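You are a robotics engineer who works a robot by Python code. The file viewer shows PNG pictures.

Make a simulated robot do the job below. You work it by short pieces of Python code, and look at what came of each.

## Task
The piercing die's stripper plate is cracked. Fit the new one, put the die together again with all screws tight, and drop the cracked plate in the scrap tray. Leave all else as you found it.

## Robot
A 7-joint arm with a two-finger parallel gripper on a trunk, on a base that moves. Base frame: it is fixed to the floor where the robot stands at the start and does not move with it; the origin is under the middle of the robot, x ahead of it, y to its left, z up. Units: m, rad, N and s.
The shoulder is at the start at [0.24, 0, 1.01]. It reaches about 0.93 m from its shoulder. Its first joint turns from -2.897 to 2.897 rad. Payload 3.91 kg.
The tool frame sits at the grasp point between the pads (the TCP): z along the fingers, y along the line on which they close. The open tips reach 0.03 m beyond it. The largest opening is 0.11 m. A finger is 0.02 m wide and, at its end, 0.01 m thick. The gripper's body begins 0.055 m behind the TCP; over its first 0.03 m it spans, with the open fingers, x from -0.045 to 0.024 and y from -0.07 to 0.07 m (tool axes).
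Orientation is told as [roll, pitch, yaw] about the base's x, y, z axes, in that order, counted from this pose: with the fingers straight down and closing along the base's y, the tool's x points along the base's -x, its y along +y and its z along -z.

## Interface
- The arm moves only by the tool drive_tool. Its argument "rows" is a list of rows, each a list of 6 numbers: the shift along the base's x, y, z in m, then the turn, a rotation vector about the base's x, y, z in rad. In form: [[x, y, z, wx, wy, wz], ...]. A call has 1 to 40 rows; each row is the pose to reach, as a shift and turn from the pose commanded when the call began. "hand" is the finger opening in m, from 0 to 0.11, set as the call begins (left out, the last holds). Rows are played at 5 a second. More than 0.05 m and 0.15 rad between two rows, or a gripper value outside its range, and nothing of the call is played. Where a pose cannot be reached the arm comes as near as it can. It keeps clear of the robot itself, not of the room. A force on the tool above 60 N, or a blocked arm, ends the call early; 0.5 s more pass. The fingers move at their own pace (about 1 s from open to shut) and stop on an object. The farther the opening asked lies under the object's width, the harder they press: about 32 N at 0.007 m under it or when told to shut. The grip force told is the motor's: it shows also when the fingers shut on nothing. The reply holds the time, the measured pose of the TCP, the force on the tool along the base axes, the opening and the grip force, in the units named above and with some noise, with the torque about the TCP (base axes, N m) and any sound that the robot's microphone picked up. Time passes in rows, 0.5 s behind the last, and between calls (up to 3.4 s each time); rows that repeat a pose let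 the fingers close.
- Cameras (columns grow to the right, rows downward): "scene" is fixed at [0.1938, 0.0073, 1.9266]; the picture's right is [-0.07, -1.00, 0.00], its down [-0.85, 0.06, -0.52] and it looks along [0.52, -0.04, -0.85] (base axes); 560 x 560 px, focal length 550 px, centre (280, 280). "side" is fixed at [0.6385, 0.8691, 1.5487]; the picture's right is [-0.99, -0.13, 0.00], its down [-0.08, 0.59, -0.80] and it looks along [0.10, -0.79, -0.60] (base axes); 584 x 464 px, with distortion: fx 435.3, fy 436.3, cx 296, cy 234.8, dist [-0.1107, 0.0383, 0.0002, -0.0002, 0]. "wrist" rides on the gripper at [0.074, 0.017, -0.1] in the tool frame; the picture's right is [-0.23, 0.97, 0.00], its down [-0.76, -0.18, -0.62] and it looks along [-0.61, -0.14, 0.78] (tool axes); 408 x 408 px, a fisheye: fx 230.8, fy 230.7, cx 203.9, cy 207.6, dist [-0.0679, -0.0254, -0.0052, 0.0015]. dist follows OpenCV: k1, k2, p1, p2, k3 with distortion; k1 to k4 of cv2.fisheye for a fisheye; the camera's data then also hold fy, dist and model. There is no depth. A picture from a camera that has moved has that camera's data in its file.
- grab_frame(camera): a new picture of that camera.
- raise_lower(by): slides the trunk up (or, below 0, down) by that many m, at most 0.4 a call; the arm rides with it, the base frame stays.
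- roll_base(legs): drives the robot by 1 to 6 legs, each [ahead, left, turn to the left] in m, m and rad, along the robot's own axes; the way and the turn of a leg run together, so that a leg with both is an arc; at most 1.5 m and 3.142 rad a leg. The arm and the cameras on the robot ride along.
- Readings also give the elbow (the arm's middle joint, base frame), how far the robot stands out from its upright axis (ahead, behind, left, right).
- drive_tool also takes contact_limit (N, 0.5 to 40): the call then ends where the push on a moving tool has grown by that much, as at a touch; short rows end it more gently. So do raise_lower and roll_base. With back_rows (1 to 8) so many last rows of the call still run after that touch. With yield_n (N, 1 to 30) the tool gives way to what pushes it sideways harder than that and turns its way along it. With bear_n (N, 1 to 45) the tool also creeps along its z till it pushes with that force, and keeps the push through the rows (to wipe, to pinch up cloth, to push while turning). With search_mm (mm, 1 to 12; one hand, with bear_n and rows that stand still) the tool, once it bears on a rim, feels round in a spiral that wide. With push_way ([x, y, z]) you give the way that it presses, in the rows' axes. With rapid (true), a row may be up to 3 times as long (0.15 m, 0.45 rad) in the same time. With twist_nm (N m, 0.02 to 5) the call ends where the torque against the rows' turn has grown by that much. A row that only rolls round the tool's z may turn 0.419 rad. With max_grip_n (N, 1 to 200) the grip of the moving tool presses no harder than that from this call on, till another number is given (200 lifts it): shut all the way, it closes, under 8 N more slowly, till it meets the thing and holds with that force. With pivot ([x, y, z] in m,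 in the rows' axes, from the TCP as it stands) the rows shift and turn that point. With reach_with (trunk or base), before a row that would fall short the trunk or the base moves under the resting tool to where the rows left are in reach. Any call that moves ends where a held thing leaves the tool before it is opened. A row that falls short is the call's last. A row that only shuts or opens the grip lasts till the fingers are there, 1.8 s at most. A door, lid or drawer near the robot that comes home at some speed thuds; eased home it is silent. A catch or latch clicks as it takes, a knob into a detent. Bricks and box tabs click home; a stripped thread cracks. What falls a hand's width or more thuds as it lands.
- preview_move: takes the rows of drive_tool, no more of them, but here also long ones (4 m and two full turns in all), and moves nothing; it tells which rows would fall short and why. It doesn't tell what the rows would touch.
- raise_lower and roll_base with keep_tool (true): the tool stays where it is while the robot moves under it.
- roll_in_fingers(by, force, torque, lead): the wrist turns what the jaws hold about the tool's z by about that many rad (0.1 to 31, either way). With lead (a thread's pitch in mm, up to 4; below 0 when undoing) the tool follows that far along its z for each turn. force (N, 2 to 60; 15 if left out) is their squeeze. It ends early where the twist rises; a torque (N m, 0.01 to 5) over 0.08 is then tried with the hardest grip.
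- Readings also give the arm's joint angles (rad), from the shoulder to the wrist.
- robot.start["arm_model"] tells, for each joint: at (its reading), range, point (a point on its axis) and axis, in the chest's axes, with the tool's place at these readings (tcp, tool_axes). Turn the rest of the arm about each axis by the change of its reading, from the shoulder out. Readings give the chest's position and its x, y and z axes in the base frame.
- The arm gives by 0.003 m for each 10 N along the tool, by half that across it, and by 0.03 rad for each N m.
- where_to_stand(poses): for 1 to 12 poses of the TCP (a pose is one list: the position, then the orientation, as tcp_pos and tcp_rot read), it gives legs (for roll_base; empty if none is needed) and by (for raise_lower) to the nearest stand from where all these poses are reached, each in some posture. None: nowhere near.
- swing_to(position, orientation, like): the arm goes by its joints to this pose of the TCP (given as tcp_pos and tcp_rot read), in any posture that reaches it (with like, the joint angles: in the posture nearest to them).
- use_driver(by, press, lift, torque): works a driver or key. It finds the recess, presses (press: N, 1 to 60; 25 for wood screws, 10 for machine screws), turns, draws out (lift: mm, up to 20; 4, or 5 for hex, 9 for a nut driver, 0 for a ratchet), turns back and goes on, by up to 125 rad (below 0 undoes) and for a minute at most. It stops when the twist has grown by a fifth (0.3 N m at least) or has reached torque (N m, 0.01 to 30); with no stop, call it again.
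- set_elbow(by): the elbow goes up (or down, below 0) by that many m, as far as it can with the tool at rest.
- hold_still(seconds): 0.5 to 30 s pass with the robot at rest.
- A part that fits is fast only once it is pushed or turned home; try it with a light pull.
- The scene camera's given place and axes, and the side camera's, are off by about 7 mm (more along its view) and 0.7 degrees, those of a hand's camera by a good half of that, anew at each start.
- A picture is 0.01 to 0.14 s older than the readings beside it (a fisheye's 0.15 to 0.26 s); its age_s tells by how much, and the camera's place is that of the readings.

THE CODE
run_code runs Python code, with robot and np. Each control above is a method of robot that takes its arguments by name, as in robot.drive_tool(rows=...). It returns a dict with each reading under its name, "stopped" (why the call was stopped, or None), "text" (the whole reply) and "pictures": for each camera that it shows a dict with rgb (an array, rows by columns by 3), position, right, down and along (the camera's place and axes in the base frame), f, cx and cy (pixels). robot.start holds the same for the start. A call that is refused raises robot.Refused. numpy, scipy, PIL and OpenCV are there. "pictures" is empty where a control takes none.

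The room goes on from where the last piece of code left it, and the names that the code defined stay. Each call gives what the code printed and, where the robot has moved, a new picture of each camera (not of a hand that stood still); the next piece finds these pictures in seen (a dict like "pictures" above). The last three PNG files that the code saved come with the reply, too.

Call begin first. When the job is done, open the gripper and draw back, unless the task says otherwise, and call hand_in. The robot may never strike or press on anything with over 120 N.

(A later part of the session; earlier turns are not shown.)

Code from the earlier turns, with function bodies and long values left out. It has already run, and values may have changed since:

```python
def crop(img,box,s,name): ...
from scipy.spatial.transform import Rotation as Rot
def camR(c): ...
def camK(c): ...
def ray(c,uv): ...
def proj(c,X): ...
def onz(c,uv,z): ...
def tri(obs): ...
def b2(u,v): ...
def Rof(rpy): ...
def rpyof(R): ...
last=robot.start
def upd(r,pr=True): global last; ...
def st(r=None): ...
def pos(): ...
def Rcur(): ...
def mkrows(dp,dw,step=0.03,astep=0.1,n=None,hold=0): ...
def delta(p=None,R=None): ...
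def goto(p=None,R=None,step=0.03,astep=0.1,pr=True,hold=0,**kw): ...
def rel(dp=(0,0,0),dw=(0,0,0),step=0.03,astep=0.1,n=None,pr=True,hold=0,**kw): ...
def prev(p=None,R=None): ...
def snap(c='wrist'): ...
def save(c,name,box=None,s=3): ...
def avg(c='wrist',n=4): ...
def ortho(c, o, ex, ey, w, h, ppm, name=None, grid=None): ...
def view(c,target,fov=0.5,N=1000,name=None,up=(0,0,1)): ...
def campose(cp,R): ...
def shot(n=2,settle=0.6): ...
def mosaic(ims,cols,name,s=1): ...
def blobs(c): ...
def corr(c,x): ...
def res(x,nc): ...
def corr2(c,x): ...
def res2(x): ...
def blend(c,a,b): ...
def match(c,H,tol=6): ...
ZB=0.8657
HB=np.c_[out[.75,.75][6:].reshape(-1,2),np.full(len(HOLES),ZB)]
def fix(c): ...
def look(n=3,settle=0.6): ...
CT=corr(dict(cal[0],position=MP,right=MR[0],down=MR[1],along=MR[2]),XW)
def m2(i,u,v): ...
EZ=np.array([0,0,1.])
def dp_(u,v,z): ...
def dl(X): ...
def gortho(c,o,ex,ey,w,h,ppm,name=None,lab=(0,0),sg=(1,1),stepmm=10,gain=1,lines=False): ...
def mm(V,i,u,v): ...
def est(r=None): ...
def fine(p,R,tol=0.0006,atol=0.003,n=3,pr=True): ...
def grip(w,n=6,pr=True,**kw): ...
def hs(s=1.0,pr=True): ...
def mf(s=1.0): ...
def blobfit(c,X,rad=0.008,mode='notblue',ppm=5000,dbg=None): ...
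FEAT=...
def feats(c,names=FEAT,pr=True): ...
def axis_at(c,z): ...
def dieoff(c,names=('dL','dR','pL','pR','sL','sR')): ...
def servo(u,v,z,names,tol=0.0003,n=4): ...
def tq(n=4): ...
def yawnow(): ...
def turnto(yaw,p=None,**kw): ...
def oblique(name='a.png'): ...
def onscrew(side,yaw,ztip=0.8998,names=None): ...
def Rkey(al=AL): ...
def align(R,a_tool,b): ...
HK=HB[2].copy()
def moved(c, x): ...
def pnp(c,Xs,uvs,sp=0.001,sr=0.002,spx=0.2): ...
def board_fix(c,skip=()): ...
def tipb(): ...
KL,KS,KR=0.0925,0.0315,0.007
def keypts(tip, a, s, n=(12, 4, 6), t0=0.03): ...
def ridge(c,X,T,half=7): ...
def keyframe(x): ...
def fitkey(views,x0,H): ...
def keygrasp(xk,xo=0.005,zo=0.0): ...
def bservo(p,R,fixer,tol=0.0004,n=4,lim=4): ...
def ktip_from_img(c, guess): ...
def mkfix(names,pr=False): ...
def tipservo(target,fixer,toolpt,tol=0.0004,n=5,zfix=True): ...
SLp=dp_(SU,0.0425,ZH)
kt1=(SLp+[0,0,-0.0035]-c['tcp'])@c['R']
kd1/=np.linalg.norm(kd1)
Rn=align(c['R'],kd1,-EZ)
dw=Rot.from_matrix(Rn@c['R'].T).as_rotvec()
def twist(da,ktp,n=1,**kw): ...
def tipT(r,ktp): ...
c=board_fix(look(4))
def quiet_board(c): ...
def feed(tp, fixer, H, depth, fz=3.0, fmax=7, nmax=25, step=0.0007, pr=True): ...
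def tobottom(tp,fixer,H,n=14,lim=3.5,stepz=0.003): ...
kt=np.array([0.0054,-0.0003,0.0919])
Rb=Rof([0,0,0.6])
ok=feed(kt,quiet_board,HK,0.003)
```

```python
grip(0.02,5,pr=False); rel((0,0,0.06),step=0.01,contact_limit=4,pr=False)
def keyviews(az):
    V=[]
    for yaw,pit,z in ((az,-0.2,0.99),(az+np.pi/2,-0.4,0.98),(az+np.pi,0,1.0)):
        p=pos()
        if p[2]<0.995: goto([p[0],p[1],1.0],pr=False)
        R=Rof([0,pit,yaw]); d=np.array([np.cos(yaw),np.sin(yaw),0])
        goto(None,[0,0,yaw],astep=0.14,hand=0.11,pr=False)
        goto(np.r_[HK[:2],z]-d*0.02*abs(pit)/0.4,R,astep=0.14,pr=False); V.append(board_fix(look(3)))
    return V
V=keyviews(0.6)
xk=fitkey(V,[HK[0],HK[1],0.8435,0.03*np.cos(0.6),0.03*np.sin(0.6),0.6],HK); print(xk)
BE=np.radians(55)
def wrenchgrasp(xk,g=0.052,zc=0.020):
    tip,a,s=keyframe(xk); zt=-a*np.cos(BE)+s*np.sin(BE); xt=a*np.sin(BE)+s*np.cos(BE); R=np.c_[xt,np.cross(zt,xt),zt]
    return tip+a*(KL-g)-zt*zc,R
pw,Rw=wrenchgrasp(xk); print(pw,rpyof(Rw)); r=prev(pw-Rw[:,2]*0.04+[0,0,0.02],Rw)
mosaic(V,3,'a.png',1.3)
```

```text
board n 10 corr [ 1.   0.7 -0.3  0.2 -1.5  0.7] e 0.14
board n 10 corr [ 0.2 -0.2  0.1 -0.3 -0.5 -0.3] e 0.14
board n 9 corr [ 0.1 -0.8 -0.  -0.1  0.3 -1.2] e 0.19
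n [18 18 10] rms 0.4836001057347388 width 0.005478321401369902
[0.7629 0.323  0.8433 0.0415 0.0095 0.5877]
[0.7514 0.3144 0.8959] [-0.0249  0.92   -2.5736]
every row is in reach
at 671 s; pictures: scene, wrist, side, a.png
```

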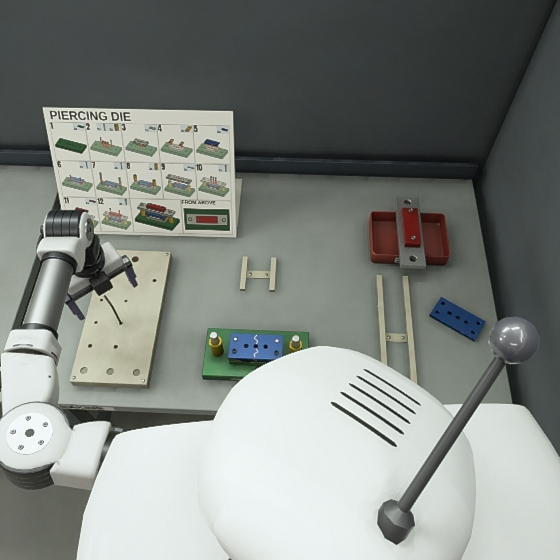

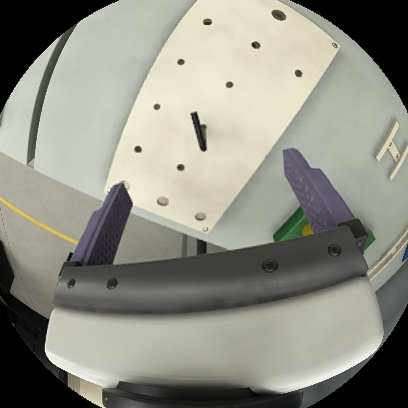

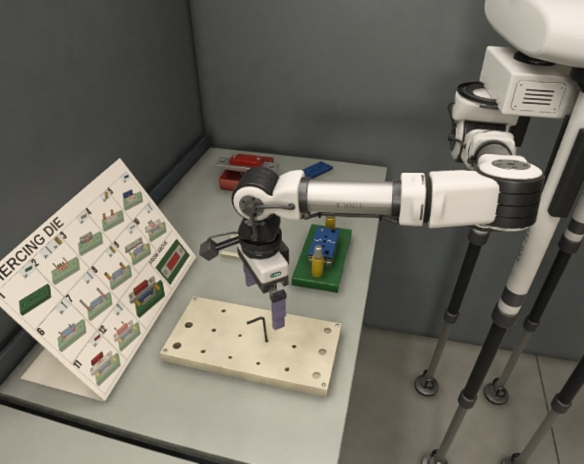

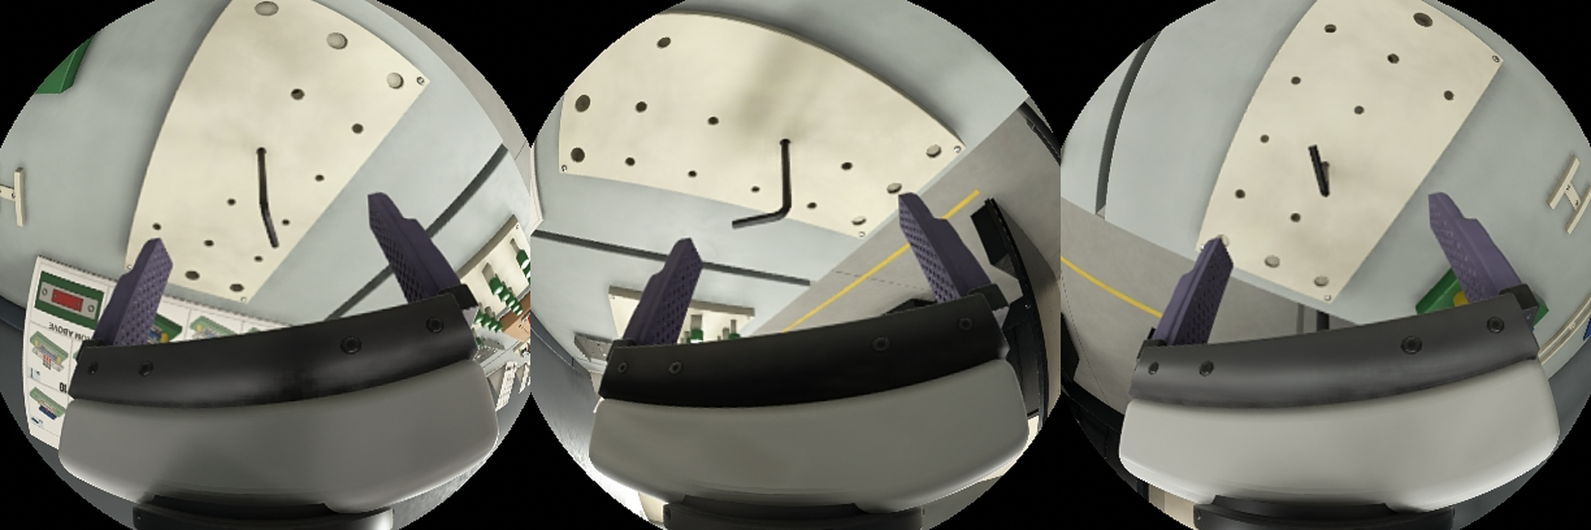

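```python
xk=fitkey(V[:2],xk,HK); print(xk)
pw,Rw=wrenchgrasp(xk)
tip,a,s=keyframe(xk)
goto(pw-s*0.04+[0,0,0.09],Rw,hand=0.02,pr=False)
goto(pw-Rw[:,2]*0.035,Rw,step=0.012,contact_limit=3)
print(last['joint angles'],last['elbow'])
bservo(pw-Rw[:,2]*0.035,Rw,board_fix,tol=0.001,n=3)
rel(Rw[:,2]*0.035,step=0.004,contact_limit=3)
c=bservo(pw,Rw,board_fix,tol=0.0006,n=3); save(c,'a.png')
```

```text
n [18 18] rms 0.06767234151116867 width 0.00540596491286225
[0.7629 0.323  0.8434 0.0416 0.0078 0.5921]
t 676.4 pos [0.7296, 0.2985, 0.9166] rot [-0.037, 0.922, -2.58] F [-0.6, 0.1, -0.4] T [-0.03, 0.0, -0.02] w 0.02 g 0.0 stop: None
   >> joints allow a turn about the tool's z of: [4.887, -2.793]
[-1.929, 1.492, 1.88, 2.281, 2.747, 1.009, -1.326] [0.2583, 0.3041, 1.1142]
board n 8 corr [ 0.3 -0.3  0.2 -0.  -1.5 -0.3] e 0.18
  err [-1.19 -0.12  0.02] [-4.3 -2.3  1.4]
board n 8 corr [ 1.5 -0.2  0.1  0.1 -1.2 -0.3] e 0.13
  err [-0.23  0.   -0.1 ] [-4.3 -2.6  1.3]
t 680.5 pos [0.7507, 0.3138, 0.897] rot [-0.037, 0.922, -2.58] F [-1.0, 0.0, 1.2] T [0.01, 0.04, -0.04] w 0.02 g 0.1 stop: None
   >> joints allow a turn about the tool's z of: [4.712, -2.618]
board n 8 corr [ 0.2  0.1 -0.4  0.4 -0.3 -0. ] e 0.14
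  err [ 0.47 -0.06 -0.59] [-5.7 -1.8  1.1]
board n 8 corr [ 0.4  0.1 -0.3  0.2 -0.8 -1. ] e 0.16
  err [-0.64 -0.21  0.25] [ 3.9 -2.5  1.6]
board n 8 corr [ 1.  -0.5  0.7  0.4 -0.8 -0.5] e 0.22
  err [ 0.34 -0.15  0.2 ] [ 3.6 -2.5  1.1]
at 683 s; pictures: scene, wrist, side, a.png
```

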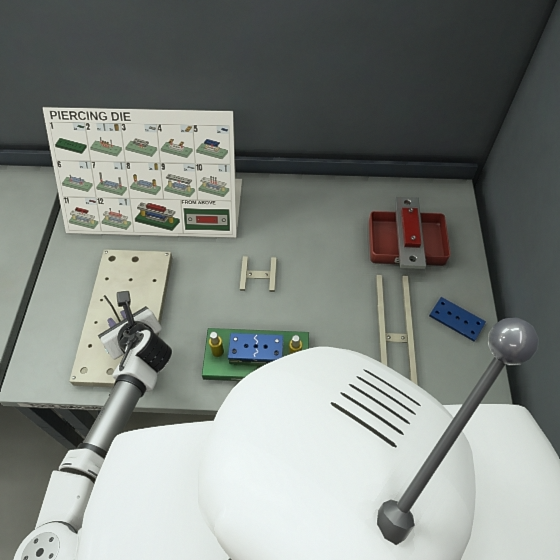

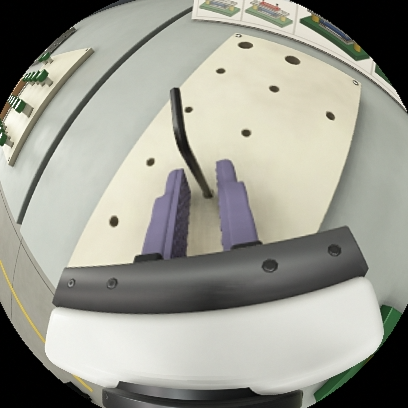

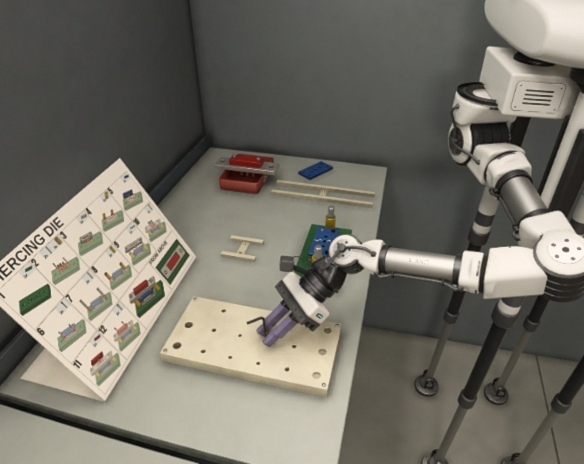

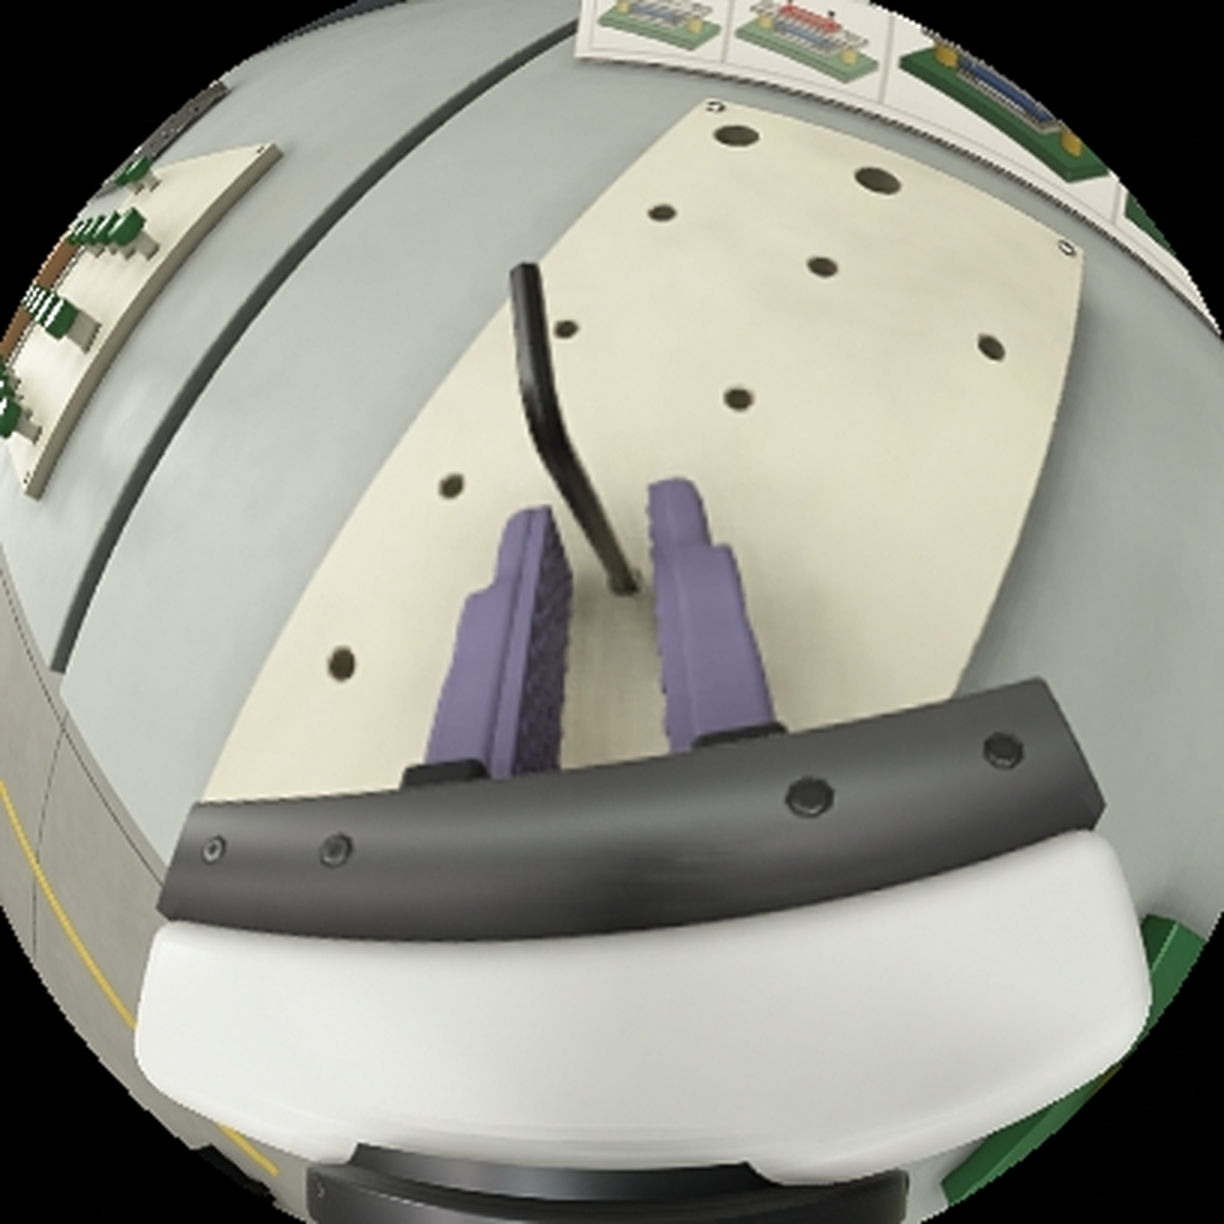

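```python
grip(0.0,8,max_grip_n=6,pr=False); grip(0.0,5,max_grip_n=200)
c=board_fix(look(3)); cw0=c; PWB=c['tcp'].copy(); RWB=c['R'].copy()
tip,a,s=keyframe(xk)
wa=a@c['R']; ws=s@c['R']; wl=(tip-c['tcp'])@c['R']; wt=(tip+a*(KL+0.0005)+s*0.0325-c['tcp'])@c['R']; print(wa,ws,wl,wt,proj(CT,wt))
save(c,'a.png',(155,75,215,175),10)
rel(a*0.028,step=0.002,contact_limit=6)
rel((0,0,0.08),step=0.02,pr=False)
def Rwr(az):
    # key's short leg down, long leg (corner to tip) toward azimuth az
    h=np.array([np.cos(az),np.sin(az),0]); A=np.c_[-h,-EZ,np.cross(-h,-EZ)]; B=np.c_[wa,ws,np.cross(wa,ws)]
    u_,_,v_=np.linalg.svd(A@B.T); return u_@v_
goto([0.77,0.30,1.02],[0,0,3.4],pr=False)
R=Rwr(2.7); print(rpyof(R)); r=prev(np.array([0.79,0.29,ZB+0.03])-R@wt,R)
if 'every' in r['text']:
    goto(np.array([0.79,0.29,ZB+0.11])-R@wt,R,pr=False)
    goto(np.array([0.79,0.29,ZB+0.03])-R@wt,R,step=0.015,contact_limit=3)
    print(last['joint angles'])
```

```text
t 687.7 pos [0.7504, 0.3146, 0.8948] rot [-0.029, 0.918, -2.575] F [0.8, 0.2, -0.6] T [0.0, -0.04, -0.03] w 0.0045 g 3.9 stop: None
   >> mean force: [0.57, -1.22, 0.11]
   >> joints allow a turn about the tool's z of: [4.712, -2.618]
board n 9 corr [ 1.  -0.8  0.6  0.1 -2.   0.2] e 0.14
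[ 0.8185  0.0001 -0.5745] [ 0.5745 -0.0023  0.8185] [-0.0328  0.      0.0433] [ 0.062  -0.      0.0165] [173.9194  90.2688]
t 691.5 pos [0.7513, 0.315, 0.9231] rot [-0.033, 0.919, -2.577] F [-0.3, -0.1, -0.5] T [0.01, -0.01, -0.01] w 0.0045 g 3.5 stop: None
   >> joints allow a turn about the tool's z of: [1.222, -2.793]
[ 0.0028 -0.612   2.6985]
every row is in reach
t 701.4 pos [0.7533, 0.3078, 0.9445] rot [0.003, -0.608, 2.699] F [0.6, 0.5, 0.5] T [0.01, -0.01, 0.04] w 0.0045 g 3.5 stop: None
   >> joints allow a turn about the tool's z of: [2.618, -3.316]
[-1.166, 1.838, 2.009, 1.424, 1.393, 1.777, 0.295]
at 701 s; pictures: scene, wrist, side, a.png
```

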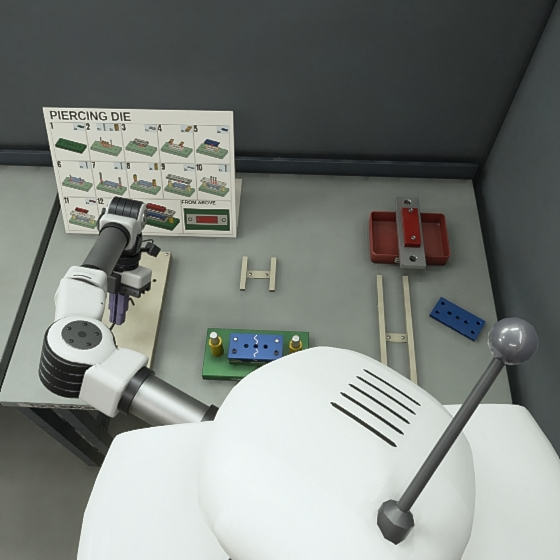

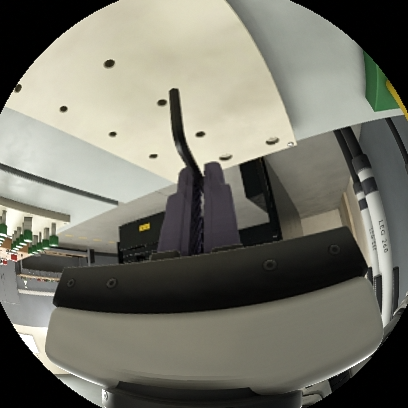

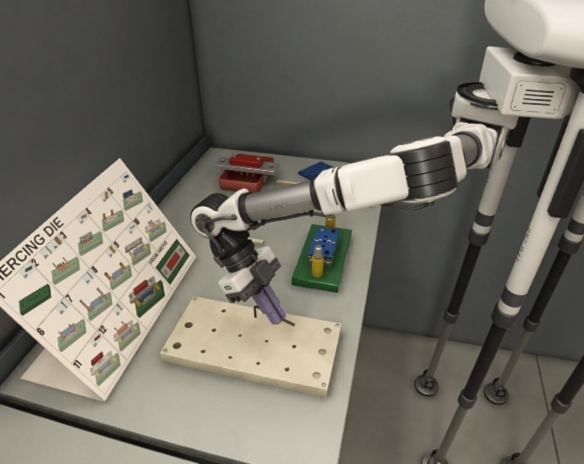

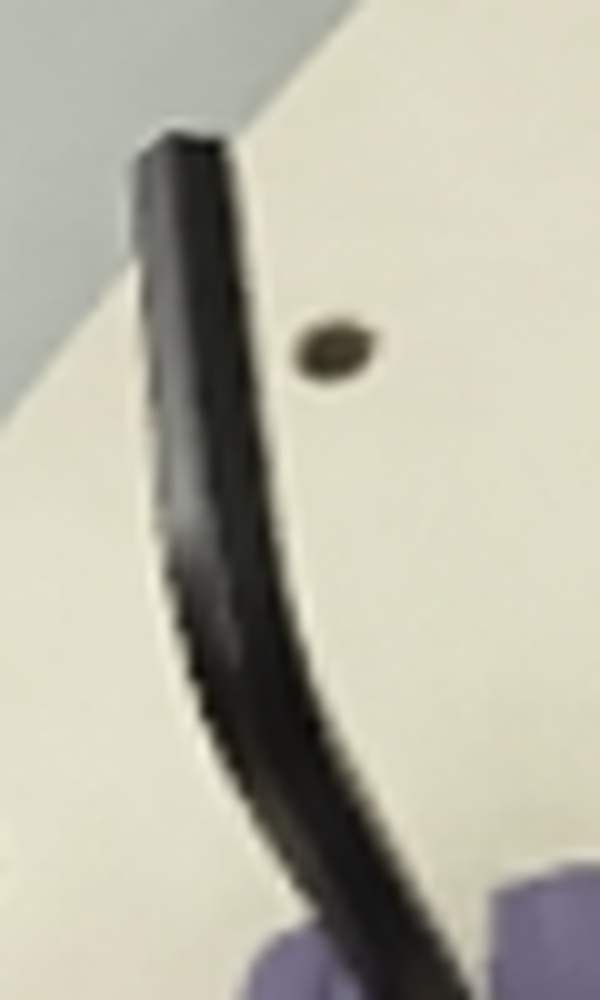

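```python
rel((0,0,-0.022),step=0.008,pr=False)
r=grip(0.0,8,max_grip_n=200); print(r['text'])
```

```text
t 704.0 pos [0.7518, 0.308, 0.922] rot [0.003, -0.607, 2.699] F [-0.3, 0.1, 0.4] T [0.02, -0.03, -0.03] w 0.0045 g 4.2 stop: None
   >> mean force: [0.05, -0.06, -0.32]
   >> joints allow a turn about the tool's z of: [2.618, -3.316]
time_s: 704.0
tcp_pos: [0.7518, 0.308, 0.922]
tcp_rot: [0.003, -0.607, 2.699]
contact_force: [-0.3, 0.1, 0.4]
mean force: [0.05, -0.06, -0.32]
torque: [0.02, -0.03, -0.03]
width: 0.0045
grip_force: 4.2
joint angles: [-1.159, 1.806, 2.032, 1.419, 1.414, 1.751, 0.283]
elbow: [0.5235, 0.269, 1.2204]
joints allow a turn about the tool's z of: [2.618, -3.316]
trunk travel left (down, up): [-0.669, 0.014]
robot x, y, heading: [0.1108, -0.0394, 0.003]
stands out: [0.804, 0.34, 0.394, 0.34]
chest position: [0.2505, -0.0413, 1.1537]
chest axes: [[1.0, 0.0006, 0.0], [-0.0006, 1.0, 0.0], [0.0, 0.0, 1.0]]
at 704 s; pictures: scene, wrist, side
```

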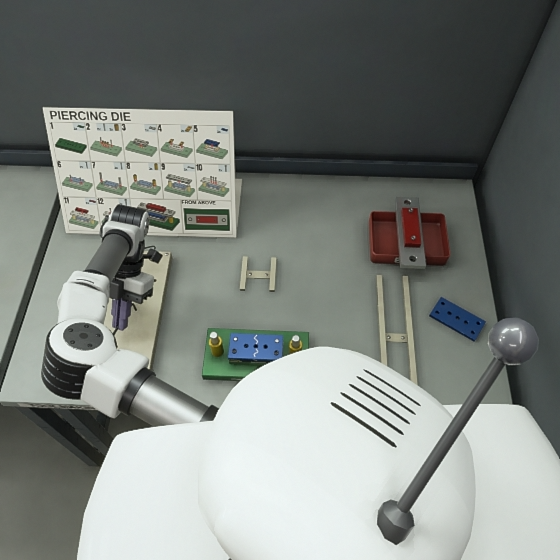

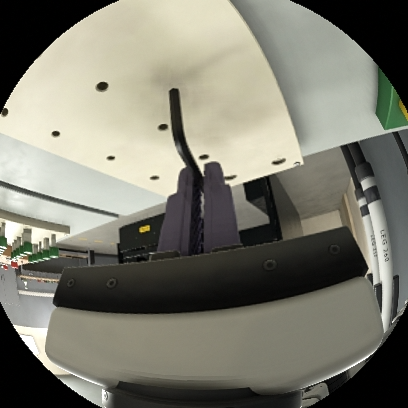

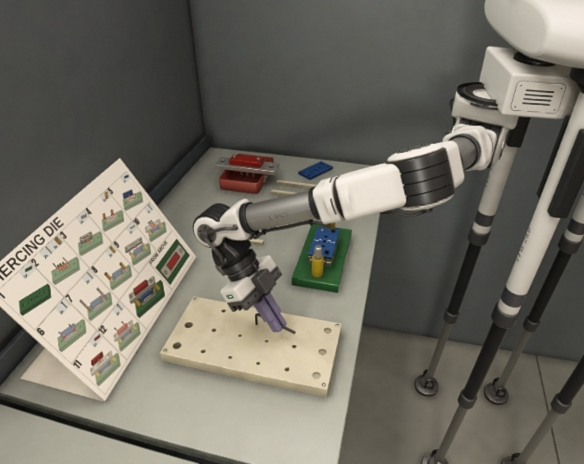

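```python
r=grip(0.0,8,max_grip_n=35)
if r['grip_force']<20:
    r=grip(0.0,1)
    r=hs(2)
```

```text
t 705.7 pos [0.7518, 0.308, 0.922] rot [0.003, -0.607, 2.699] F [0.4, -0.5, 0.2] T [-0.02, 0.01, 0.0] w 0.0045 g 3.2 stop: None
   >> mean force: [-0.14, 0.07, -0.23]
   >> joints allow a turn about the tool's z of: [2.618, -3.316]
t 706.0 pos [0.7517, 0.308, 0.922] rot [0.003, -0.607, 2.699] F [-0.8, 0.3, -1.2] T [-0.04, -0.03, 0.02] w 0.0045 g 3.1 stop: None
   >> mean force: [0.1, -0.05, -0.34]
   >> joints allow a turn about the tool's z of: [2.618, -3.316]
t 708.0 pos [0.7517, 0.3081, 0.922] rot [0.003, -0.607, 2.699] F [0.2, -0.6, -1.2] T [-0.01, 0.0, 0.03] w 0.0045 g 3.7 stop: None
   >> mean force: [-0.08, -0.06, -0.44]
at 708 s; pictures: scene, wrist, side
```

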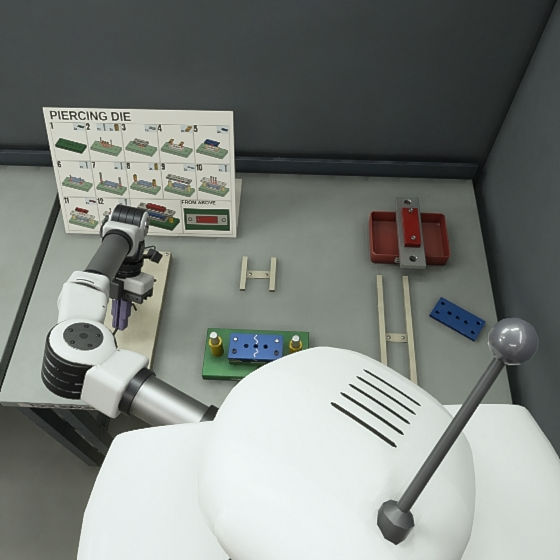

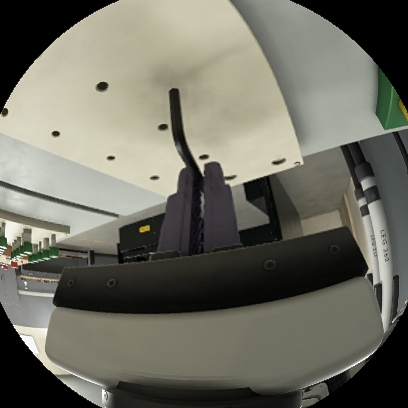

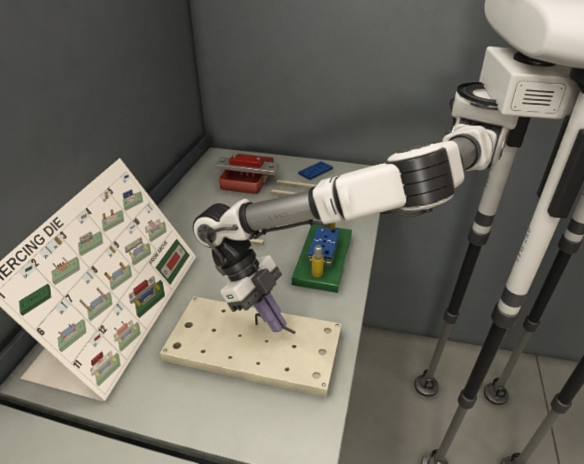

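```python
rel((0,0,0.10),step=0.02,pr=False)
goto([0.77,0.30,1.02],[0,0,3.4],step=0.02,astep=0.08,pr=False)
Rv_=align(RWB,wa,EZ)
goto(HK+[0,0,0.07]-Rv_@wl,Rv_,step=0.02,astep=0.08,pr=False)
goto(HK+[0,0,0.012]-Rv_@wl,Rv_,step=0.01,pr=False); print(last['joint angles'])
c=tipservo(HK+[0,0,0.002],quiet_board,wl,tol=0.00035,n=7)
print(np.abs(c['rgb'][90:160,168:195].astype(int)-cw0['rgb'][90:160,168:195]).mean())
mosaic([cw0['rgb'][70:200,150:240],c['rgb'][70:200,150:240]],2,'a.png',7)
```

```text
[-1.895, 1.527, 1.855, 2.227, 2.745, 0.955, -1.368]
  tip err [ -0.14   0.52 -10.03] [0.0, 0.963, -2.55]
  tip err [ 0.04  0.26 -2.72] [-0.002, 0.963, -2.55]
  tip err [ 0.04  0.28 -0.65] [-0.002, 0.963, -2.55]
20.709876543209877
at 720 s; pictures: scene, wrist, side, a.png
```

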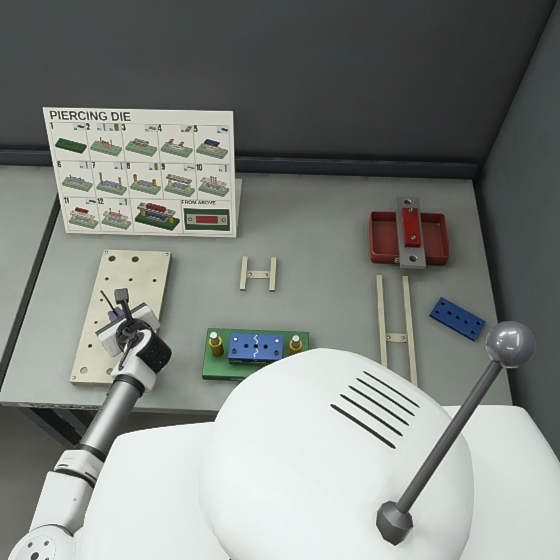

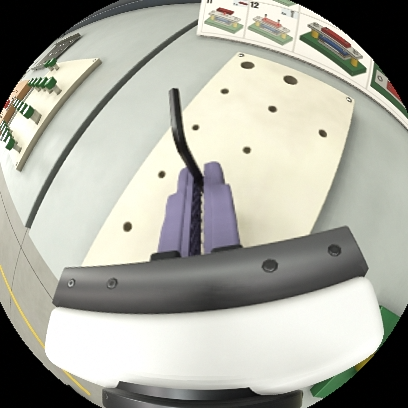

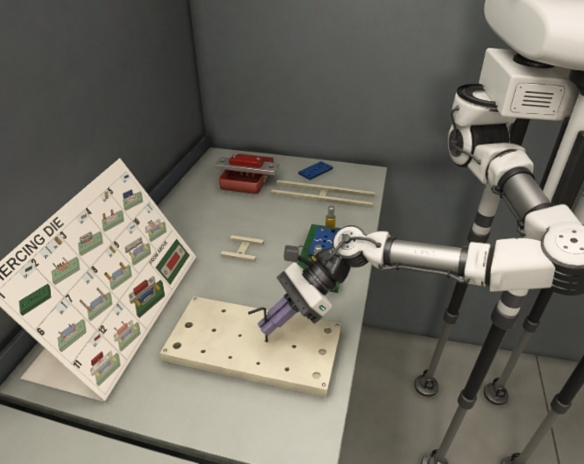

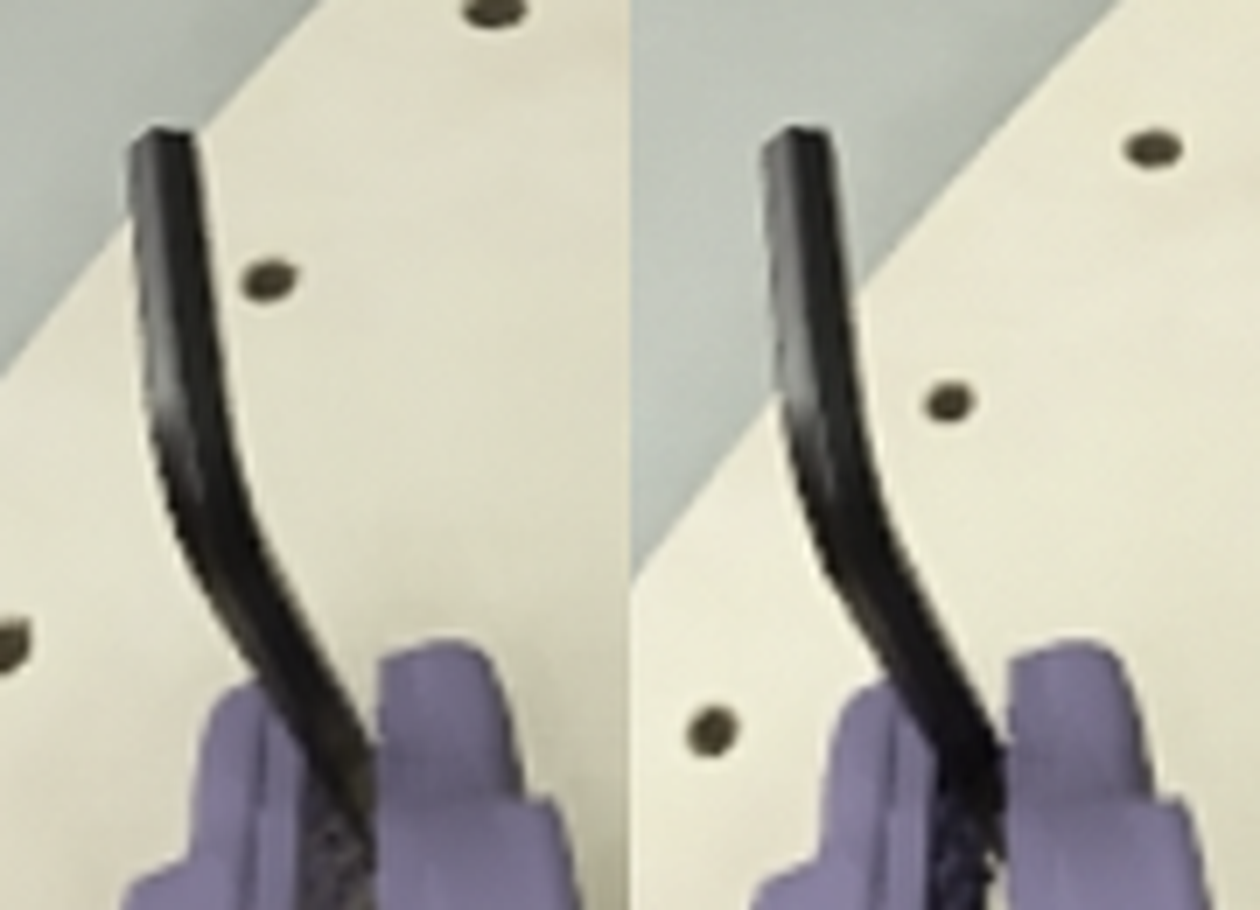

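```python
ok=feed(wl,quiet_board,HK,0.003,fz=1.2,fmax=2.0,nmax=14,step=0.0008)
if ok: c=tobottom(wl,quiet_board,HK,lim=2.0,n=8)
c=look(2); mosaic([cw0['rgb'][70:200,150:240],c['rgb'][70:200,150:240]],2,'a.png',7)
```

```text
[-0.03 -0.24  2.66] [-0.   0.1 -0.1]
    [-0.03 -0.38  1.58] [-0.3 -0.  -0.6]
    [0.1  0.75 0.43] [ 0.2 -0.1 -0.4]
    [0.09 0.78 0.42] [-0.2 -0.  -0.4]
    [ 0.14  0.79 -0.79] [-0.2 -0.  -0.1]
    [ 0.11 -0.16 -1.77] [-0.2 -0.   0.2]
    [ 0.06 -0.14 -2.88] [ 0.  -0.3  0. ]
    [ 0.05 -0.1  -3.94] [-0.2 -0.1  0.1]
stopped at [ -0.1553   0.0183 -22.3202] [ 0.08 -0.05 -0.21]
at 742 s; pictures: scene, wrist, side, a.png
```

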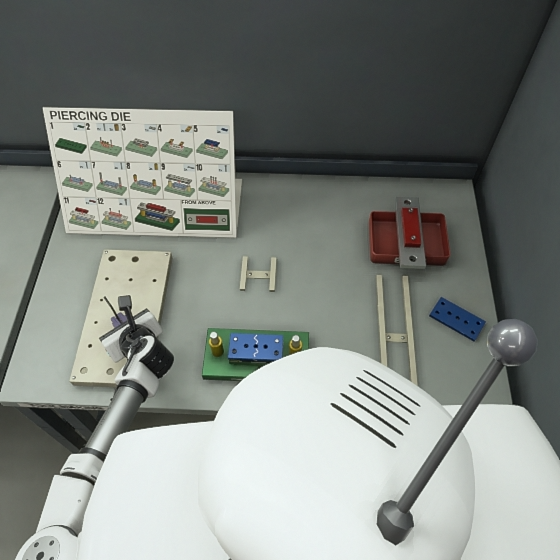

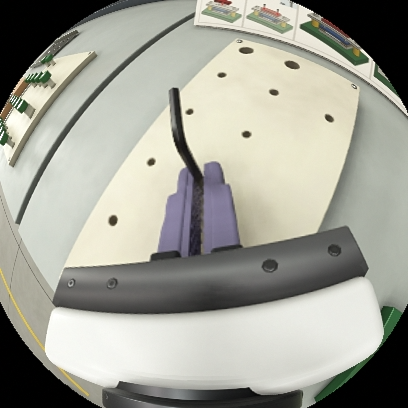

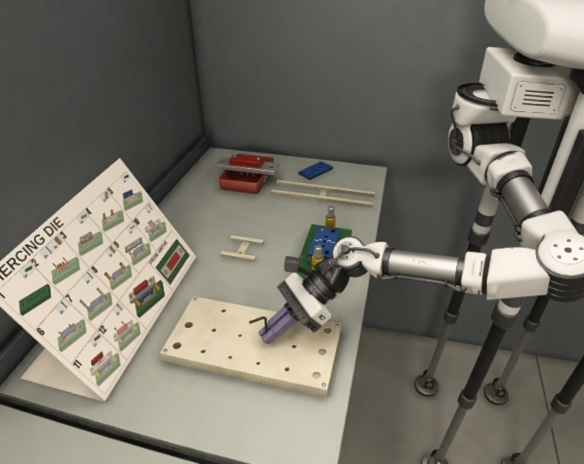

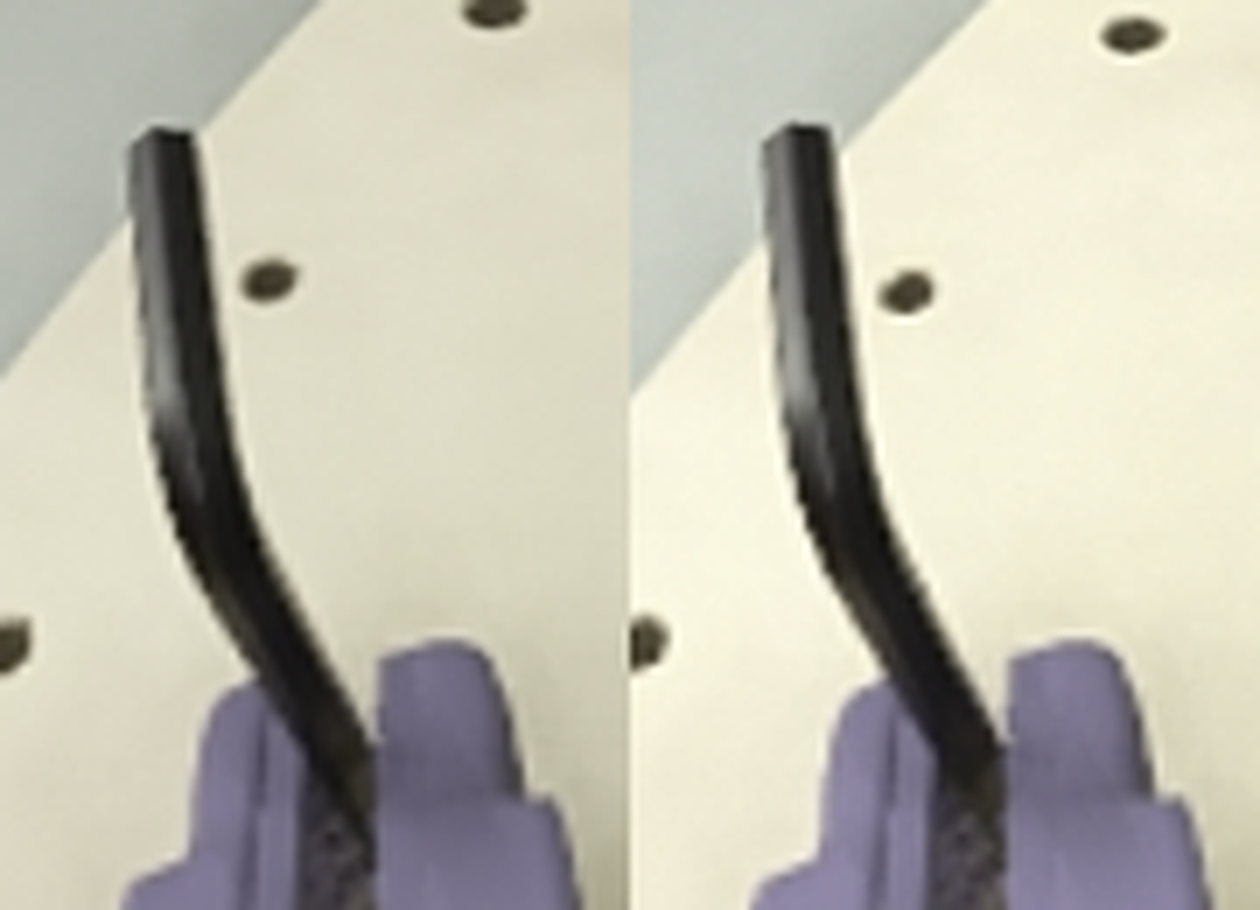

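```python
grip(0.014,5,max_grip_n=200)
c=bservo(pw,Rw,board_fix,tol=0.0006,n=4)
xk2=fitkey([c]+V[:0],xk,HK); print(xk2)
grip(0.0,7)
c=board_fix(look(4)); cw1=c; PWB=c['tcp'].copy(); RWB=c['R'].copy()
tip,a,s=keyframe(xk)
wa=a@c['R']; ws=s@c['R']; wl=(tip-c['tcp'])@c['R']; wt=(tip+a*(KL+0.0005)+s*0.0325-c['tcp'])@c['R']; print(wa,ws,wl,wt,proj(CT,wt))
mosaic([cw0['rgb'][70:200,150:240],c['rgb'][70:200,150:240]],2,'a.png',7)
```

```text
t 743.2 pos [0.7491, 0.3137, 0.895] rot [0.0, 0.963, -2.55] F [0.1, 0.7, -0.1] T [-0.02, 0.02, 0.0] w 0.0139 g 0.1 stop: None
   >> mean force: [-0.03, -0.02, 0.17]
   >> joints allow a turn about the tool's z of: [4.538, -2.618]
board n 8 corr [ 0.4 -0.1  0.1 -0.3 -1.8 -0.4] e 0.18
  err [2.23 0.53 0.89] [-10.2  45.3  -0.3]
board n 8 corr [ 0.7 -0.3  0.5 -0.1 -1.5 -0.4] e 0.21
  err [-0.51  0.55 -0.48] [ 1.2 10.6 -0.3]
board n 8 corr [ 1.  -0.1  0.4 -0.1 -1.   0.4] e 0.23
  err [ 0.24 -0.53  0.4 ] [0.3 3.6 0.2]
board n 8 corr [ 1.  -0.1  0.3 -0.2 -1.   0.5] e 0.23
  err [ 0.25 -0.53  0.39] [0.4 3.7 0.2]
n [14] rms 0.13773538755195316 width 0.005233583098973641
[ 0.7631  0.3235  0.8434  0.0225 -0.019   0.6079]
t 749.0 pos [0.7504, 0.3136, 0.8956] rot [-0.025, 0.923, -2.57] F [-0.1, 0.4, -0.5] T [-0.01, -0.01, 0.02] w 0.0036 g 32.2 stop: None
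   >> mean force: [-0.08, -0.03, -0.03]
   >> joints allow a turn about the tool's z of: [4.712, -2.618]
board n 8 corr [ 0.8 -0.1 -0.2 -0.3 -0.7  0.7] e 0.20
[ 0.8206  0.0023 -0.5716] [0.5716 0.     0.8206] [-0.0326 -0.0005  0.0436] [ 0.0623 -0.0003  0.0171] [173.4793  89.7792]
at 750 s; pictures: scene, wrist, side, a.png
```

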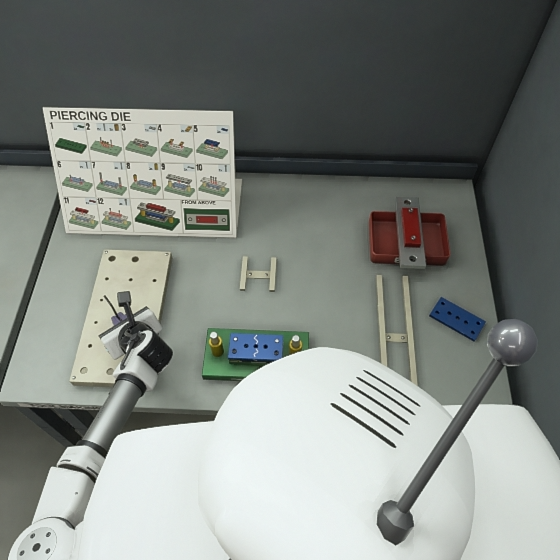

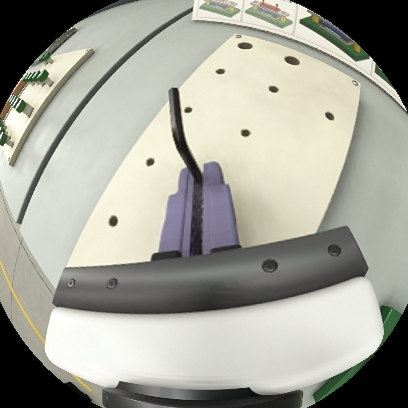

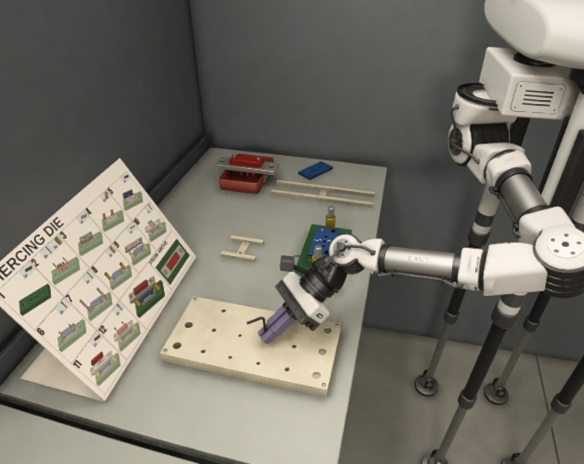

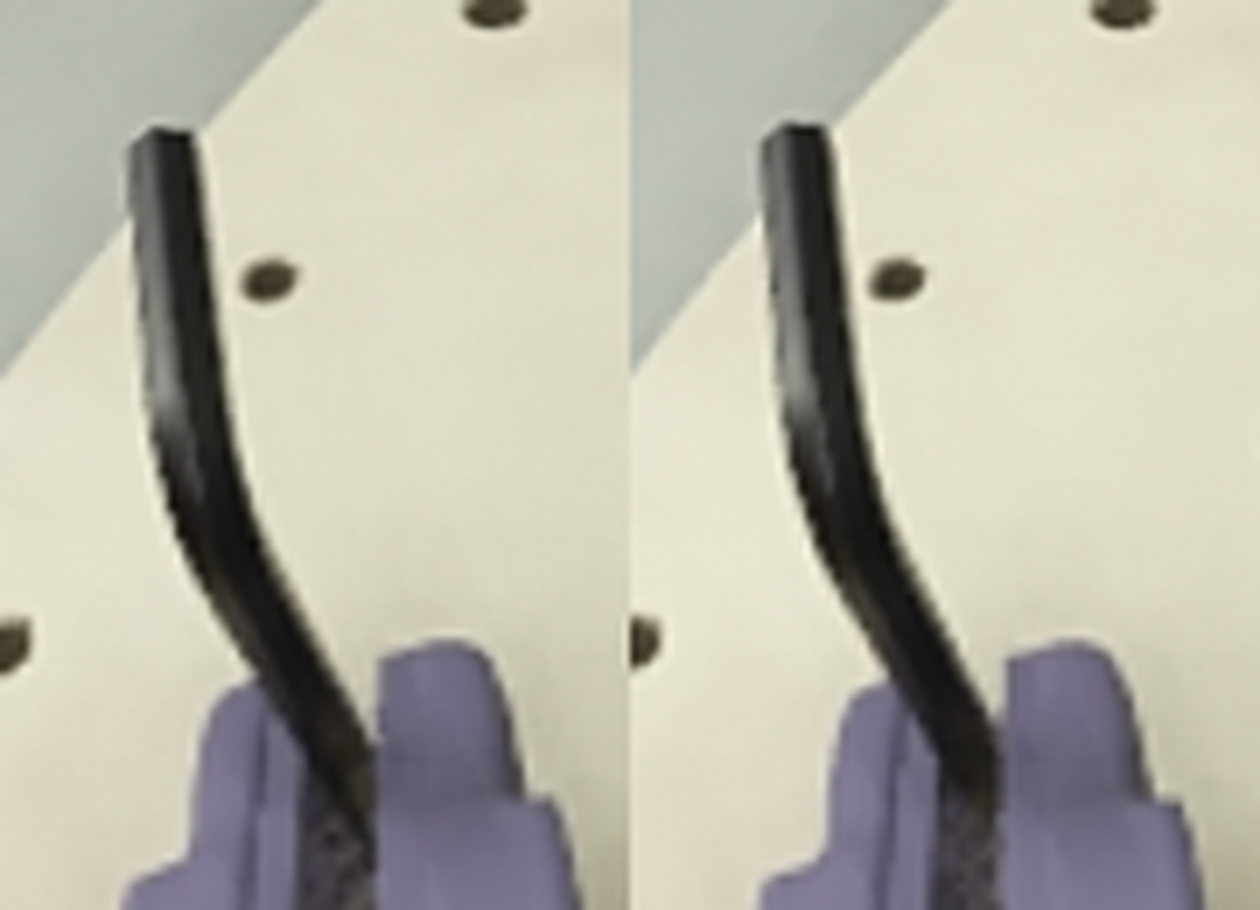

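```python
rel(a*0.028,step=0.002,contact_limit=6,pr=False)
rel((0,0,0.08),step=0.02,pr=False)
goto([0.77,0.30,1.02],[0,0,3.4],pr=False)
R=Rwr(2.7)
goto(np.array([0.79,0.29,ZB+0.11])-R@wt,R,pr=False)
goto(np.array([0.79,0.29,ZB+0.006])-R@wt,R,step=0.012,contact_limit=3,pr=False)
rel((0,0,-0.01),step=0.0005,contact_limit=1.8); print(mf())
c=board_fix(look(4)); print((c['tcp']+c['R']@wt)); cw2=c
rel((0,0,0.01),pr=False)
cc=dict(CT,rgb=c['rgb'])
print([ (ridge(cc,wt-ws*d,ws,half=9) or [0])[0]-proj(CT,wt-ws*d) for d in (0.003,0.008,0.014,0.02)])
print(proj(CT,wt+wa*0.00245))
mosaic([cw1['rgb'][75:125,160:190],c['rgb'][75:125,160:190]],2,'a.png',20)
```

```text
t 766.7 pos [0.7509, 0.3079, 0.9163] rot [-0.001, -0.612, 2.71] F [-0.5, 0.4, 0.8] T [-0.01, 0.0, 0.01] w 0.0036 g 32.4 stop: stopped in row 12: the force on the tool changed by as much as was asked; the commanded pose now lies on the row's line, as far along as the tool got
   >> joints allow a turn about the tool's z of: [2.618, -3.316]
   >> stopped in row 12: the force on the tool changed by as much as was asked; the commanded pose now lies on the row's line, as far along as the tool got
[0.01 0.01 0.18]
board n 4 corr [ 1.4 -1.1  0.2  0.3 -0.5 -0.4] e 0.15
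[0.7898 0.2897 0.8666]
[array([-173.7664,  -93.4511]), array([ 0.0873, -0.0071]), array([ 0.1155, -0.0097]), array([ 0.0311, -0.0027])]
[172.1188  86.7319]
at 769 s; pictures: scene, wrist, side, a.png
```

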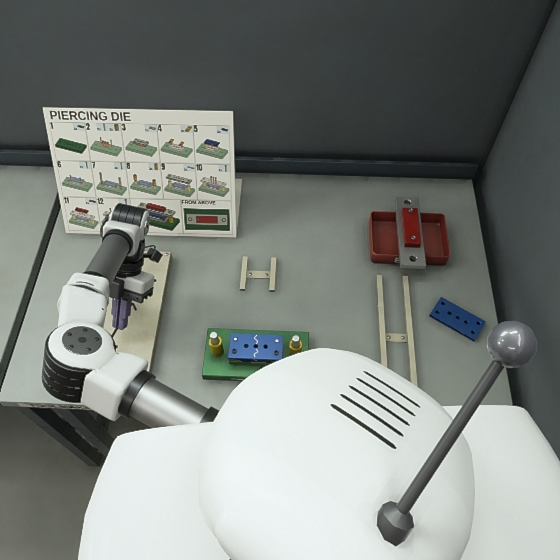

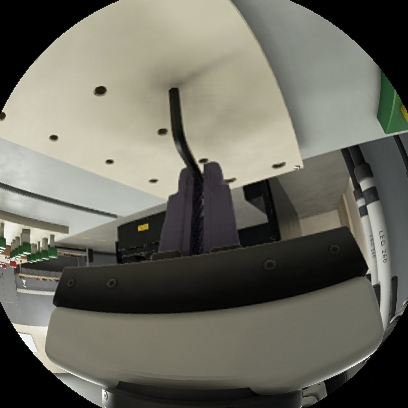

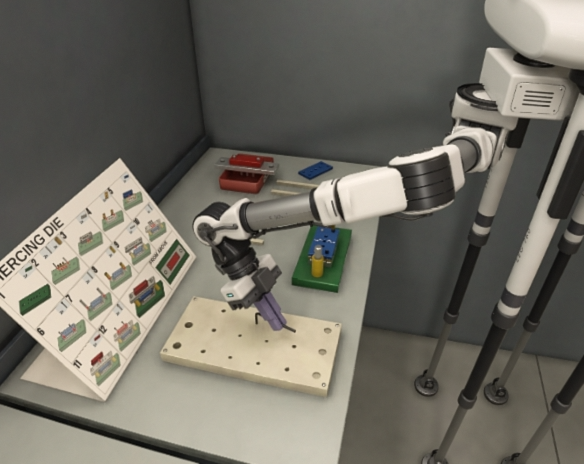

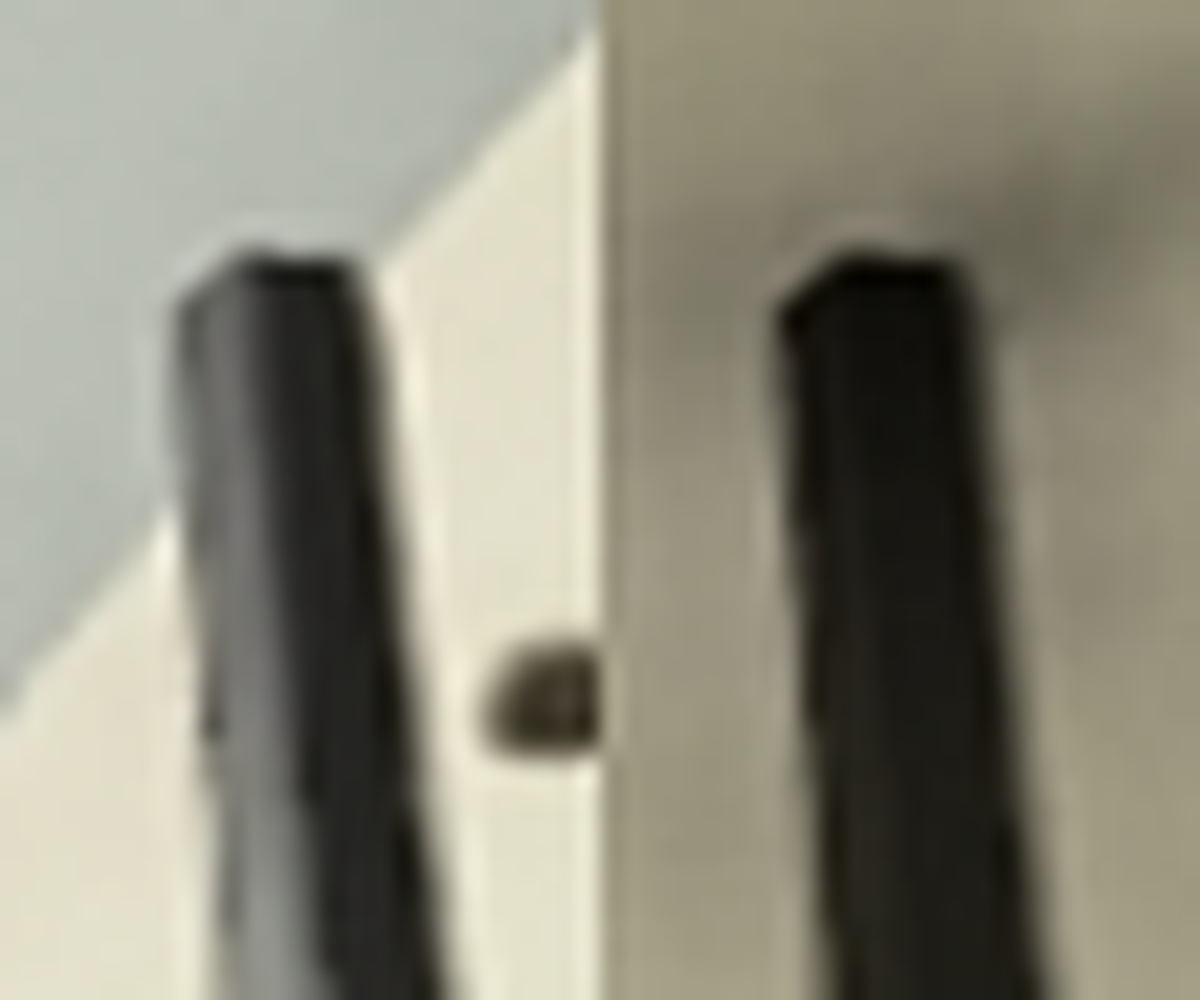

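```python
rel((0,0,0.13),step=0.025,pr=False)
R=Rwr(2.68); r=prev(SLp+[0,0,0.1]-R@wt,R)
goto(SLp+[0,0,0.10]-R@wt,R,pr=False)
goto(SLp+[0,0,0.012]-R@wt,R,step=0.01,contact_limit=3); print(last['joint angles'],last['elbow'])
c=look(3); save(c,'a.png'); print({n:proj(c,dp_(*FEAT[n])).round() for n in FEAT})
```

```text
every row is in reach
t 776.7 pos [0.6282, 0.0916, 0.9647] rot [0.0, -0.607, 2.68] F [0.6, -0.4, -0.2] T [0.02, 0.0, 0.0] w 0.0036 g 32.1 stop: None
   >> joints allow a turn about the tool's z of: [3.491, -2.618]
[-1.264, 1.869, 1.785, 2.196, 1.204, 1.784, -0.403] [0.4877, 0.277, 1.2494]
{'sL': array([173.,  77.]), 'sR': array([308.,  28.]), 'dL': array([141.,  49.]), 'dR': array([289.,  -4.]), 'pL': array([193.,  42.]), 'pR': array([262.,  16.])}
at 777 s; pictures: scene, wrist, side, a.png
```

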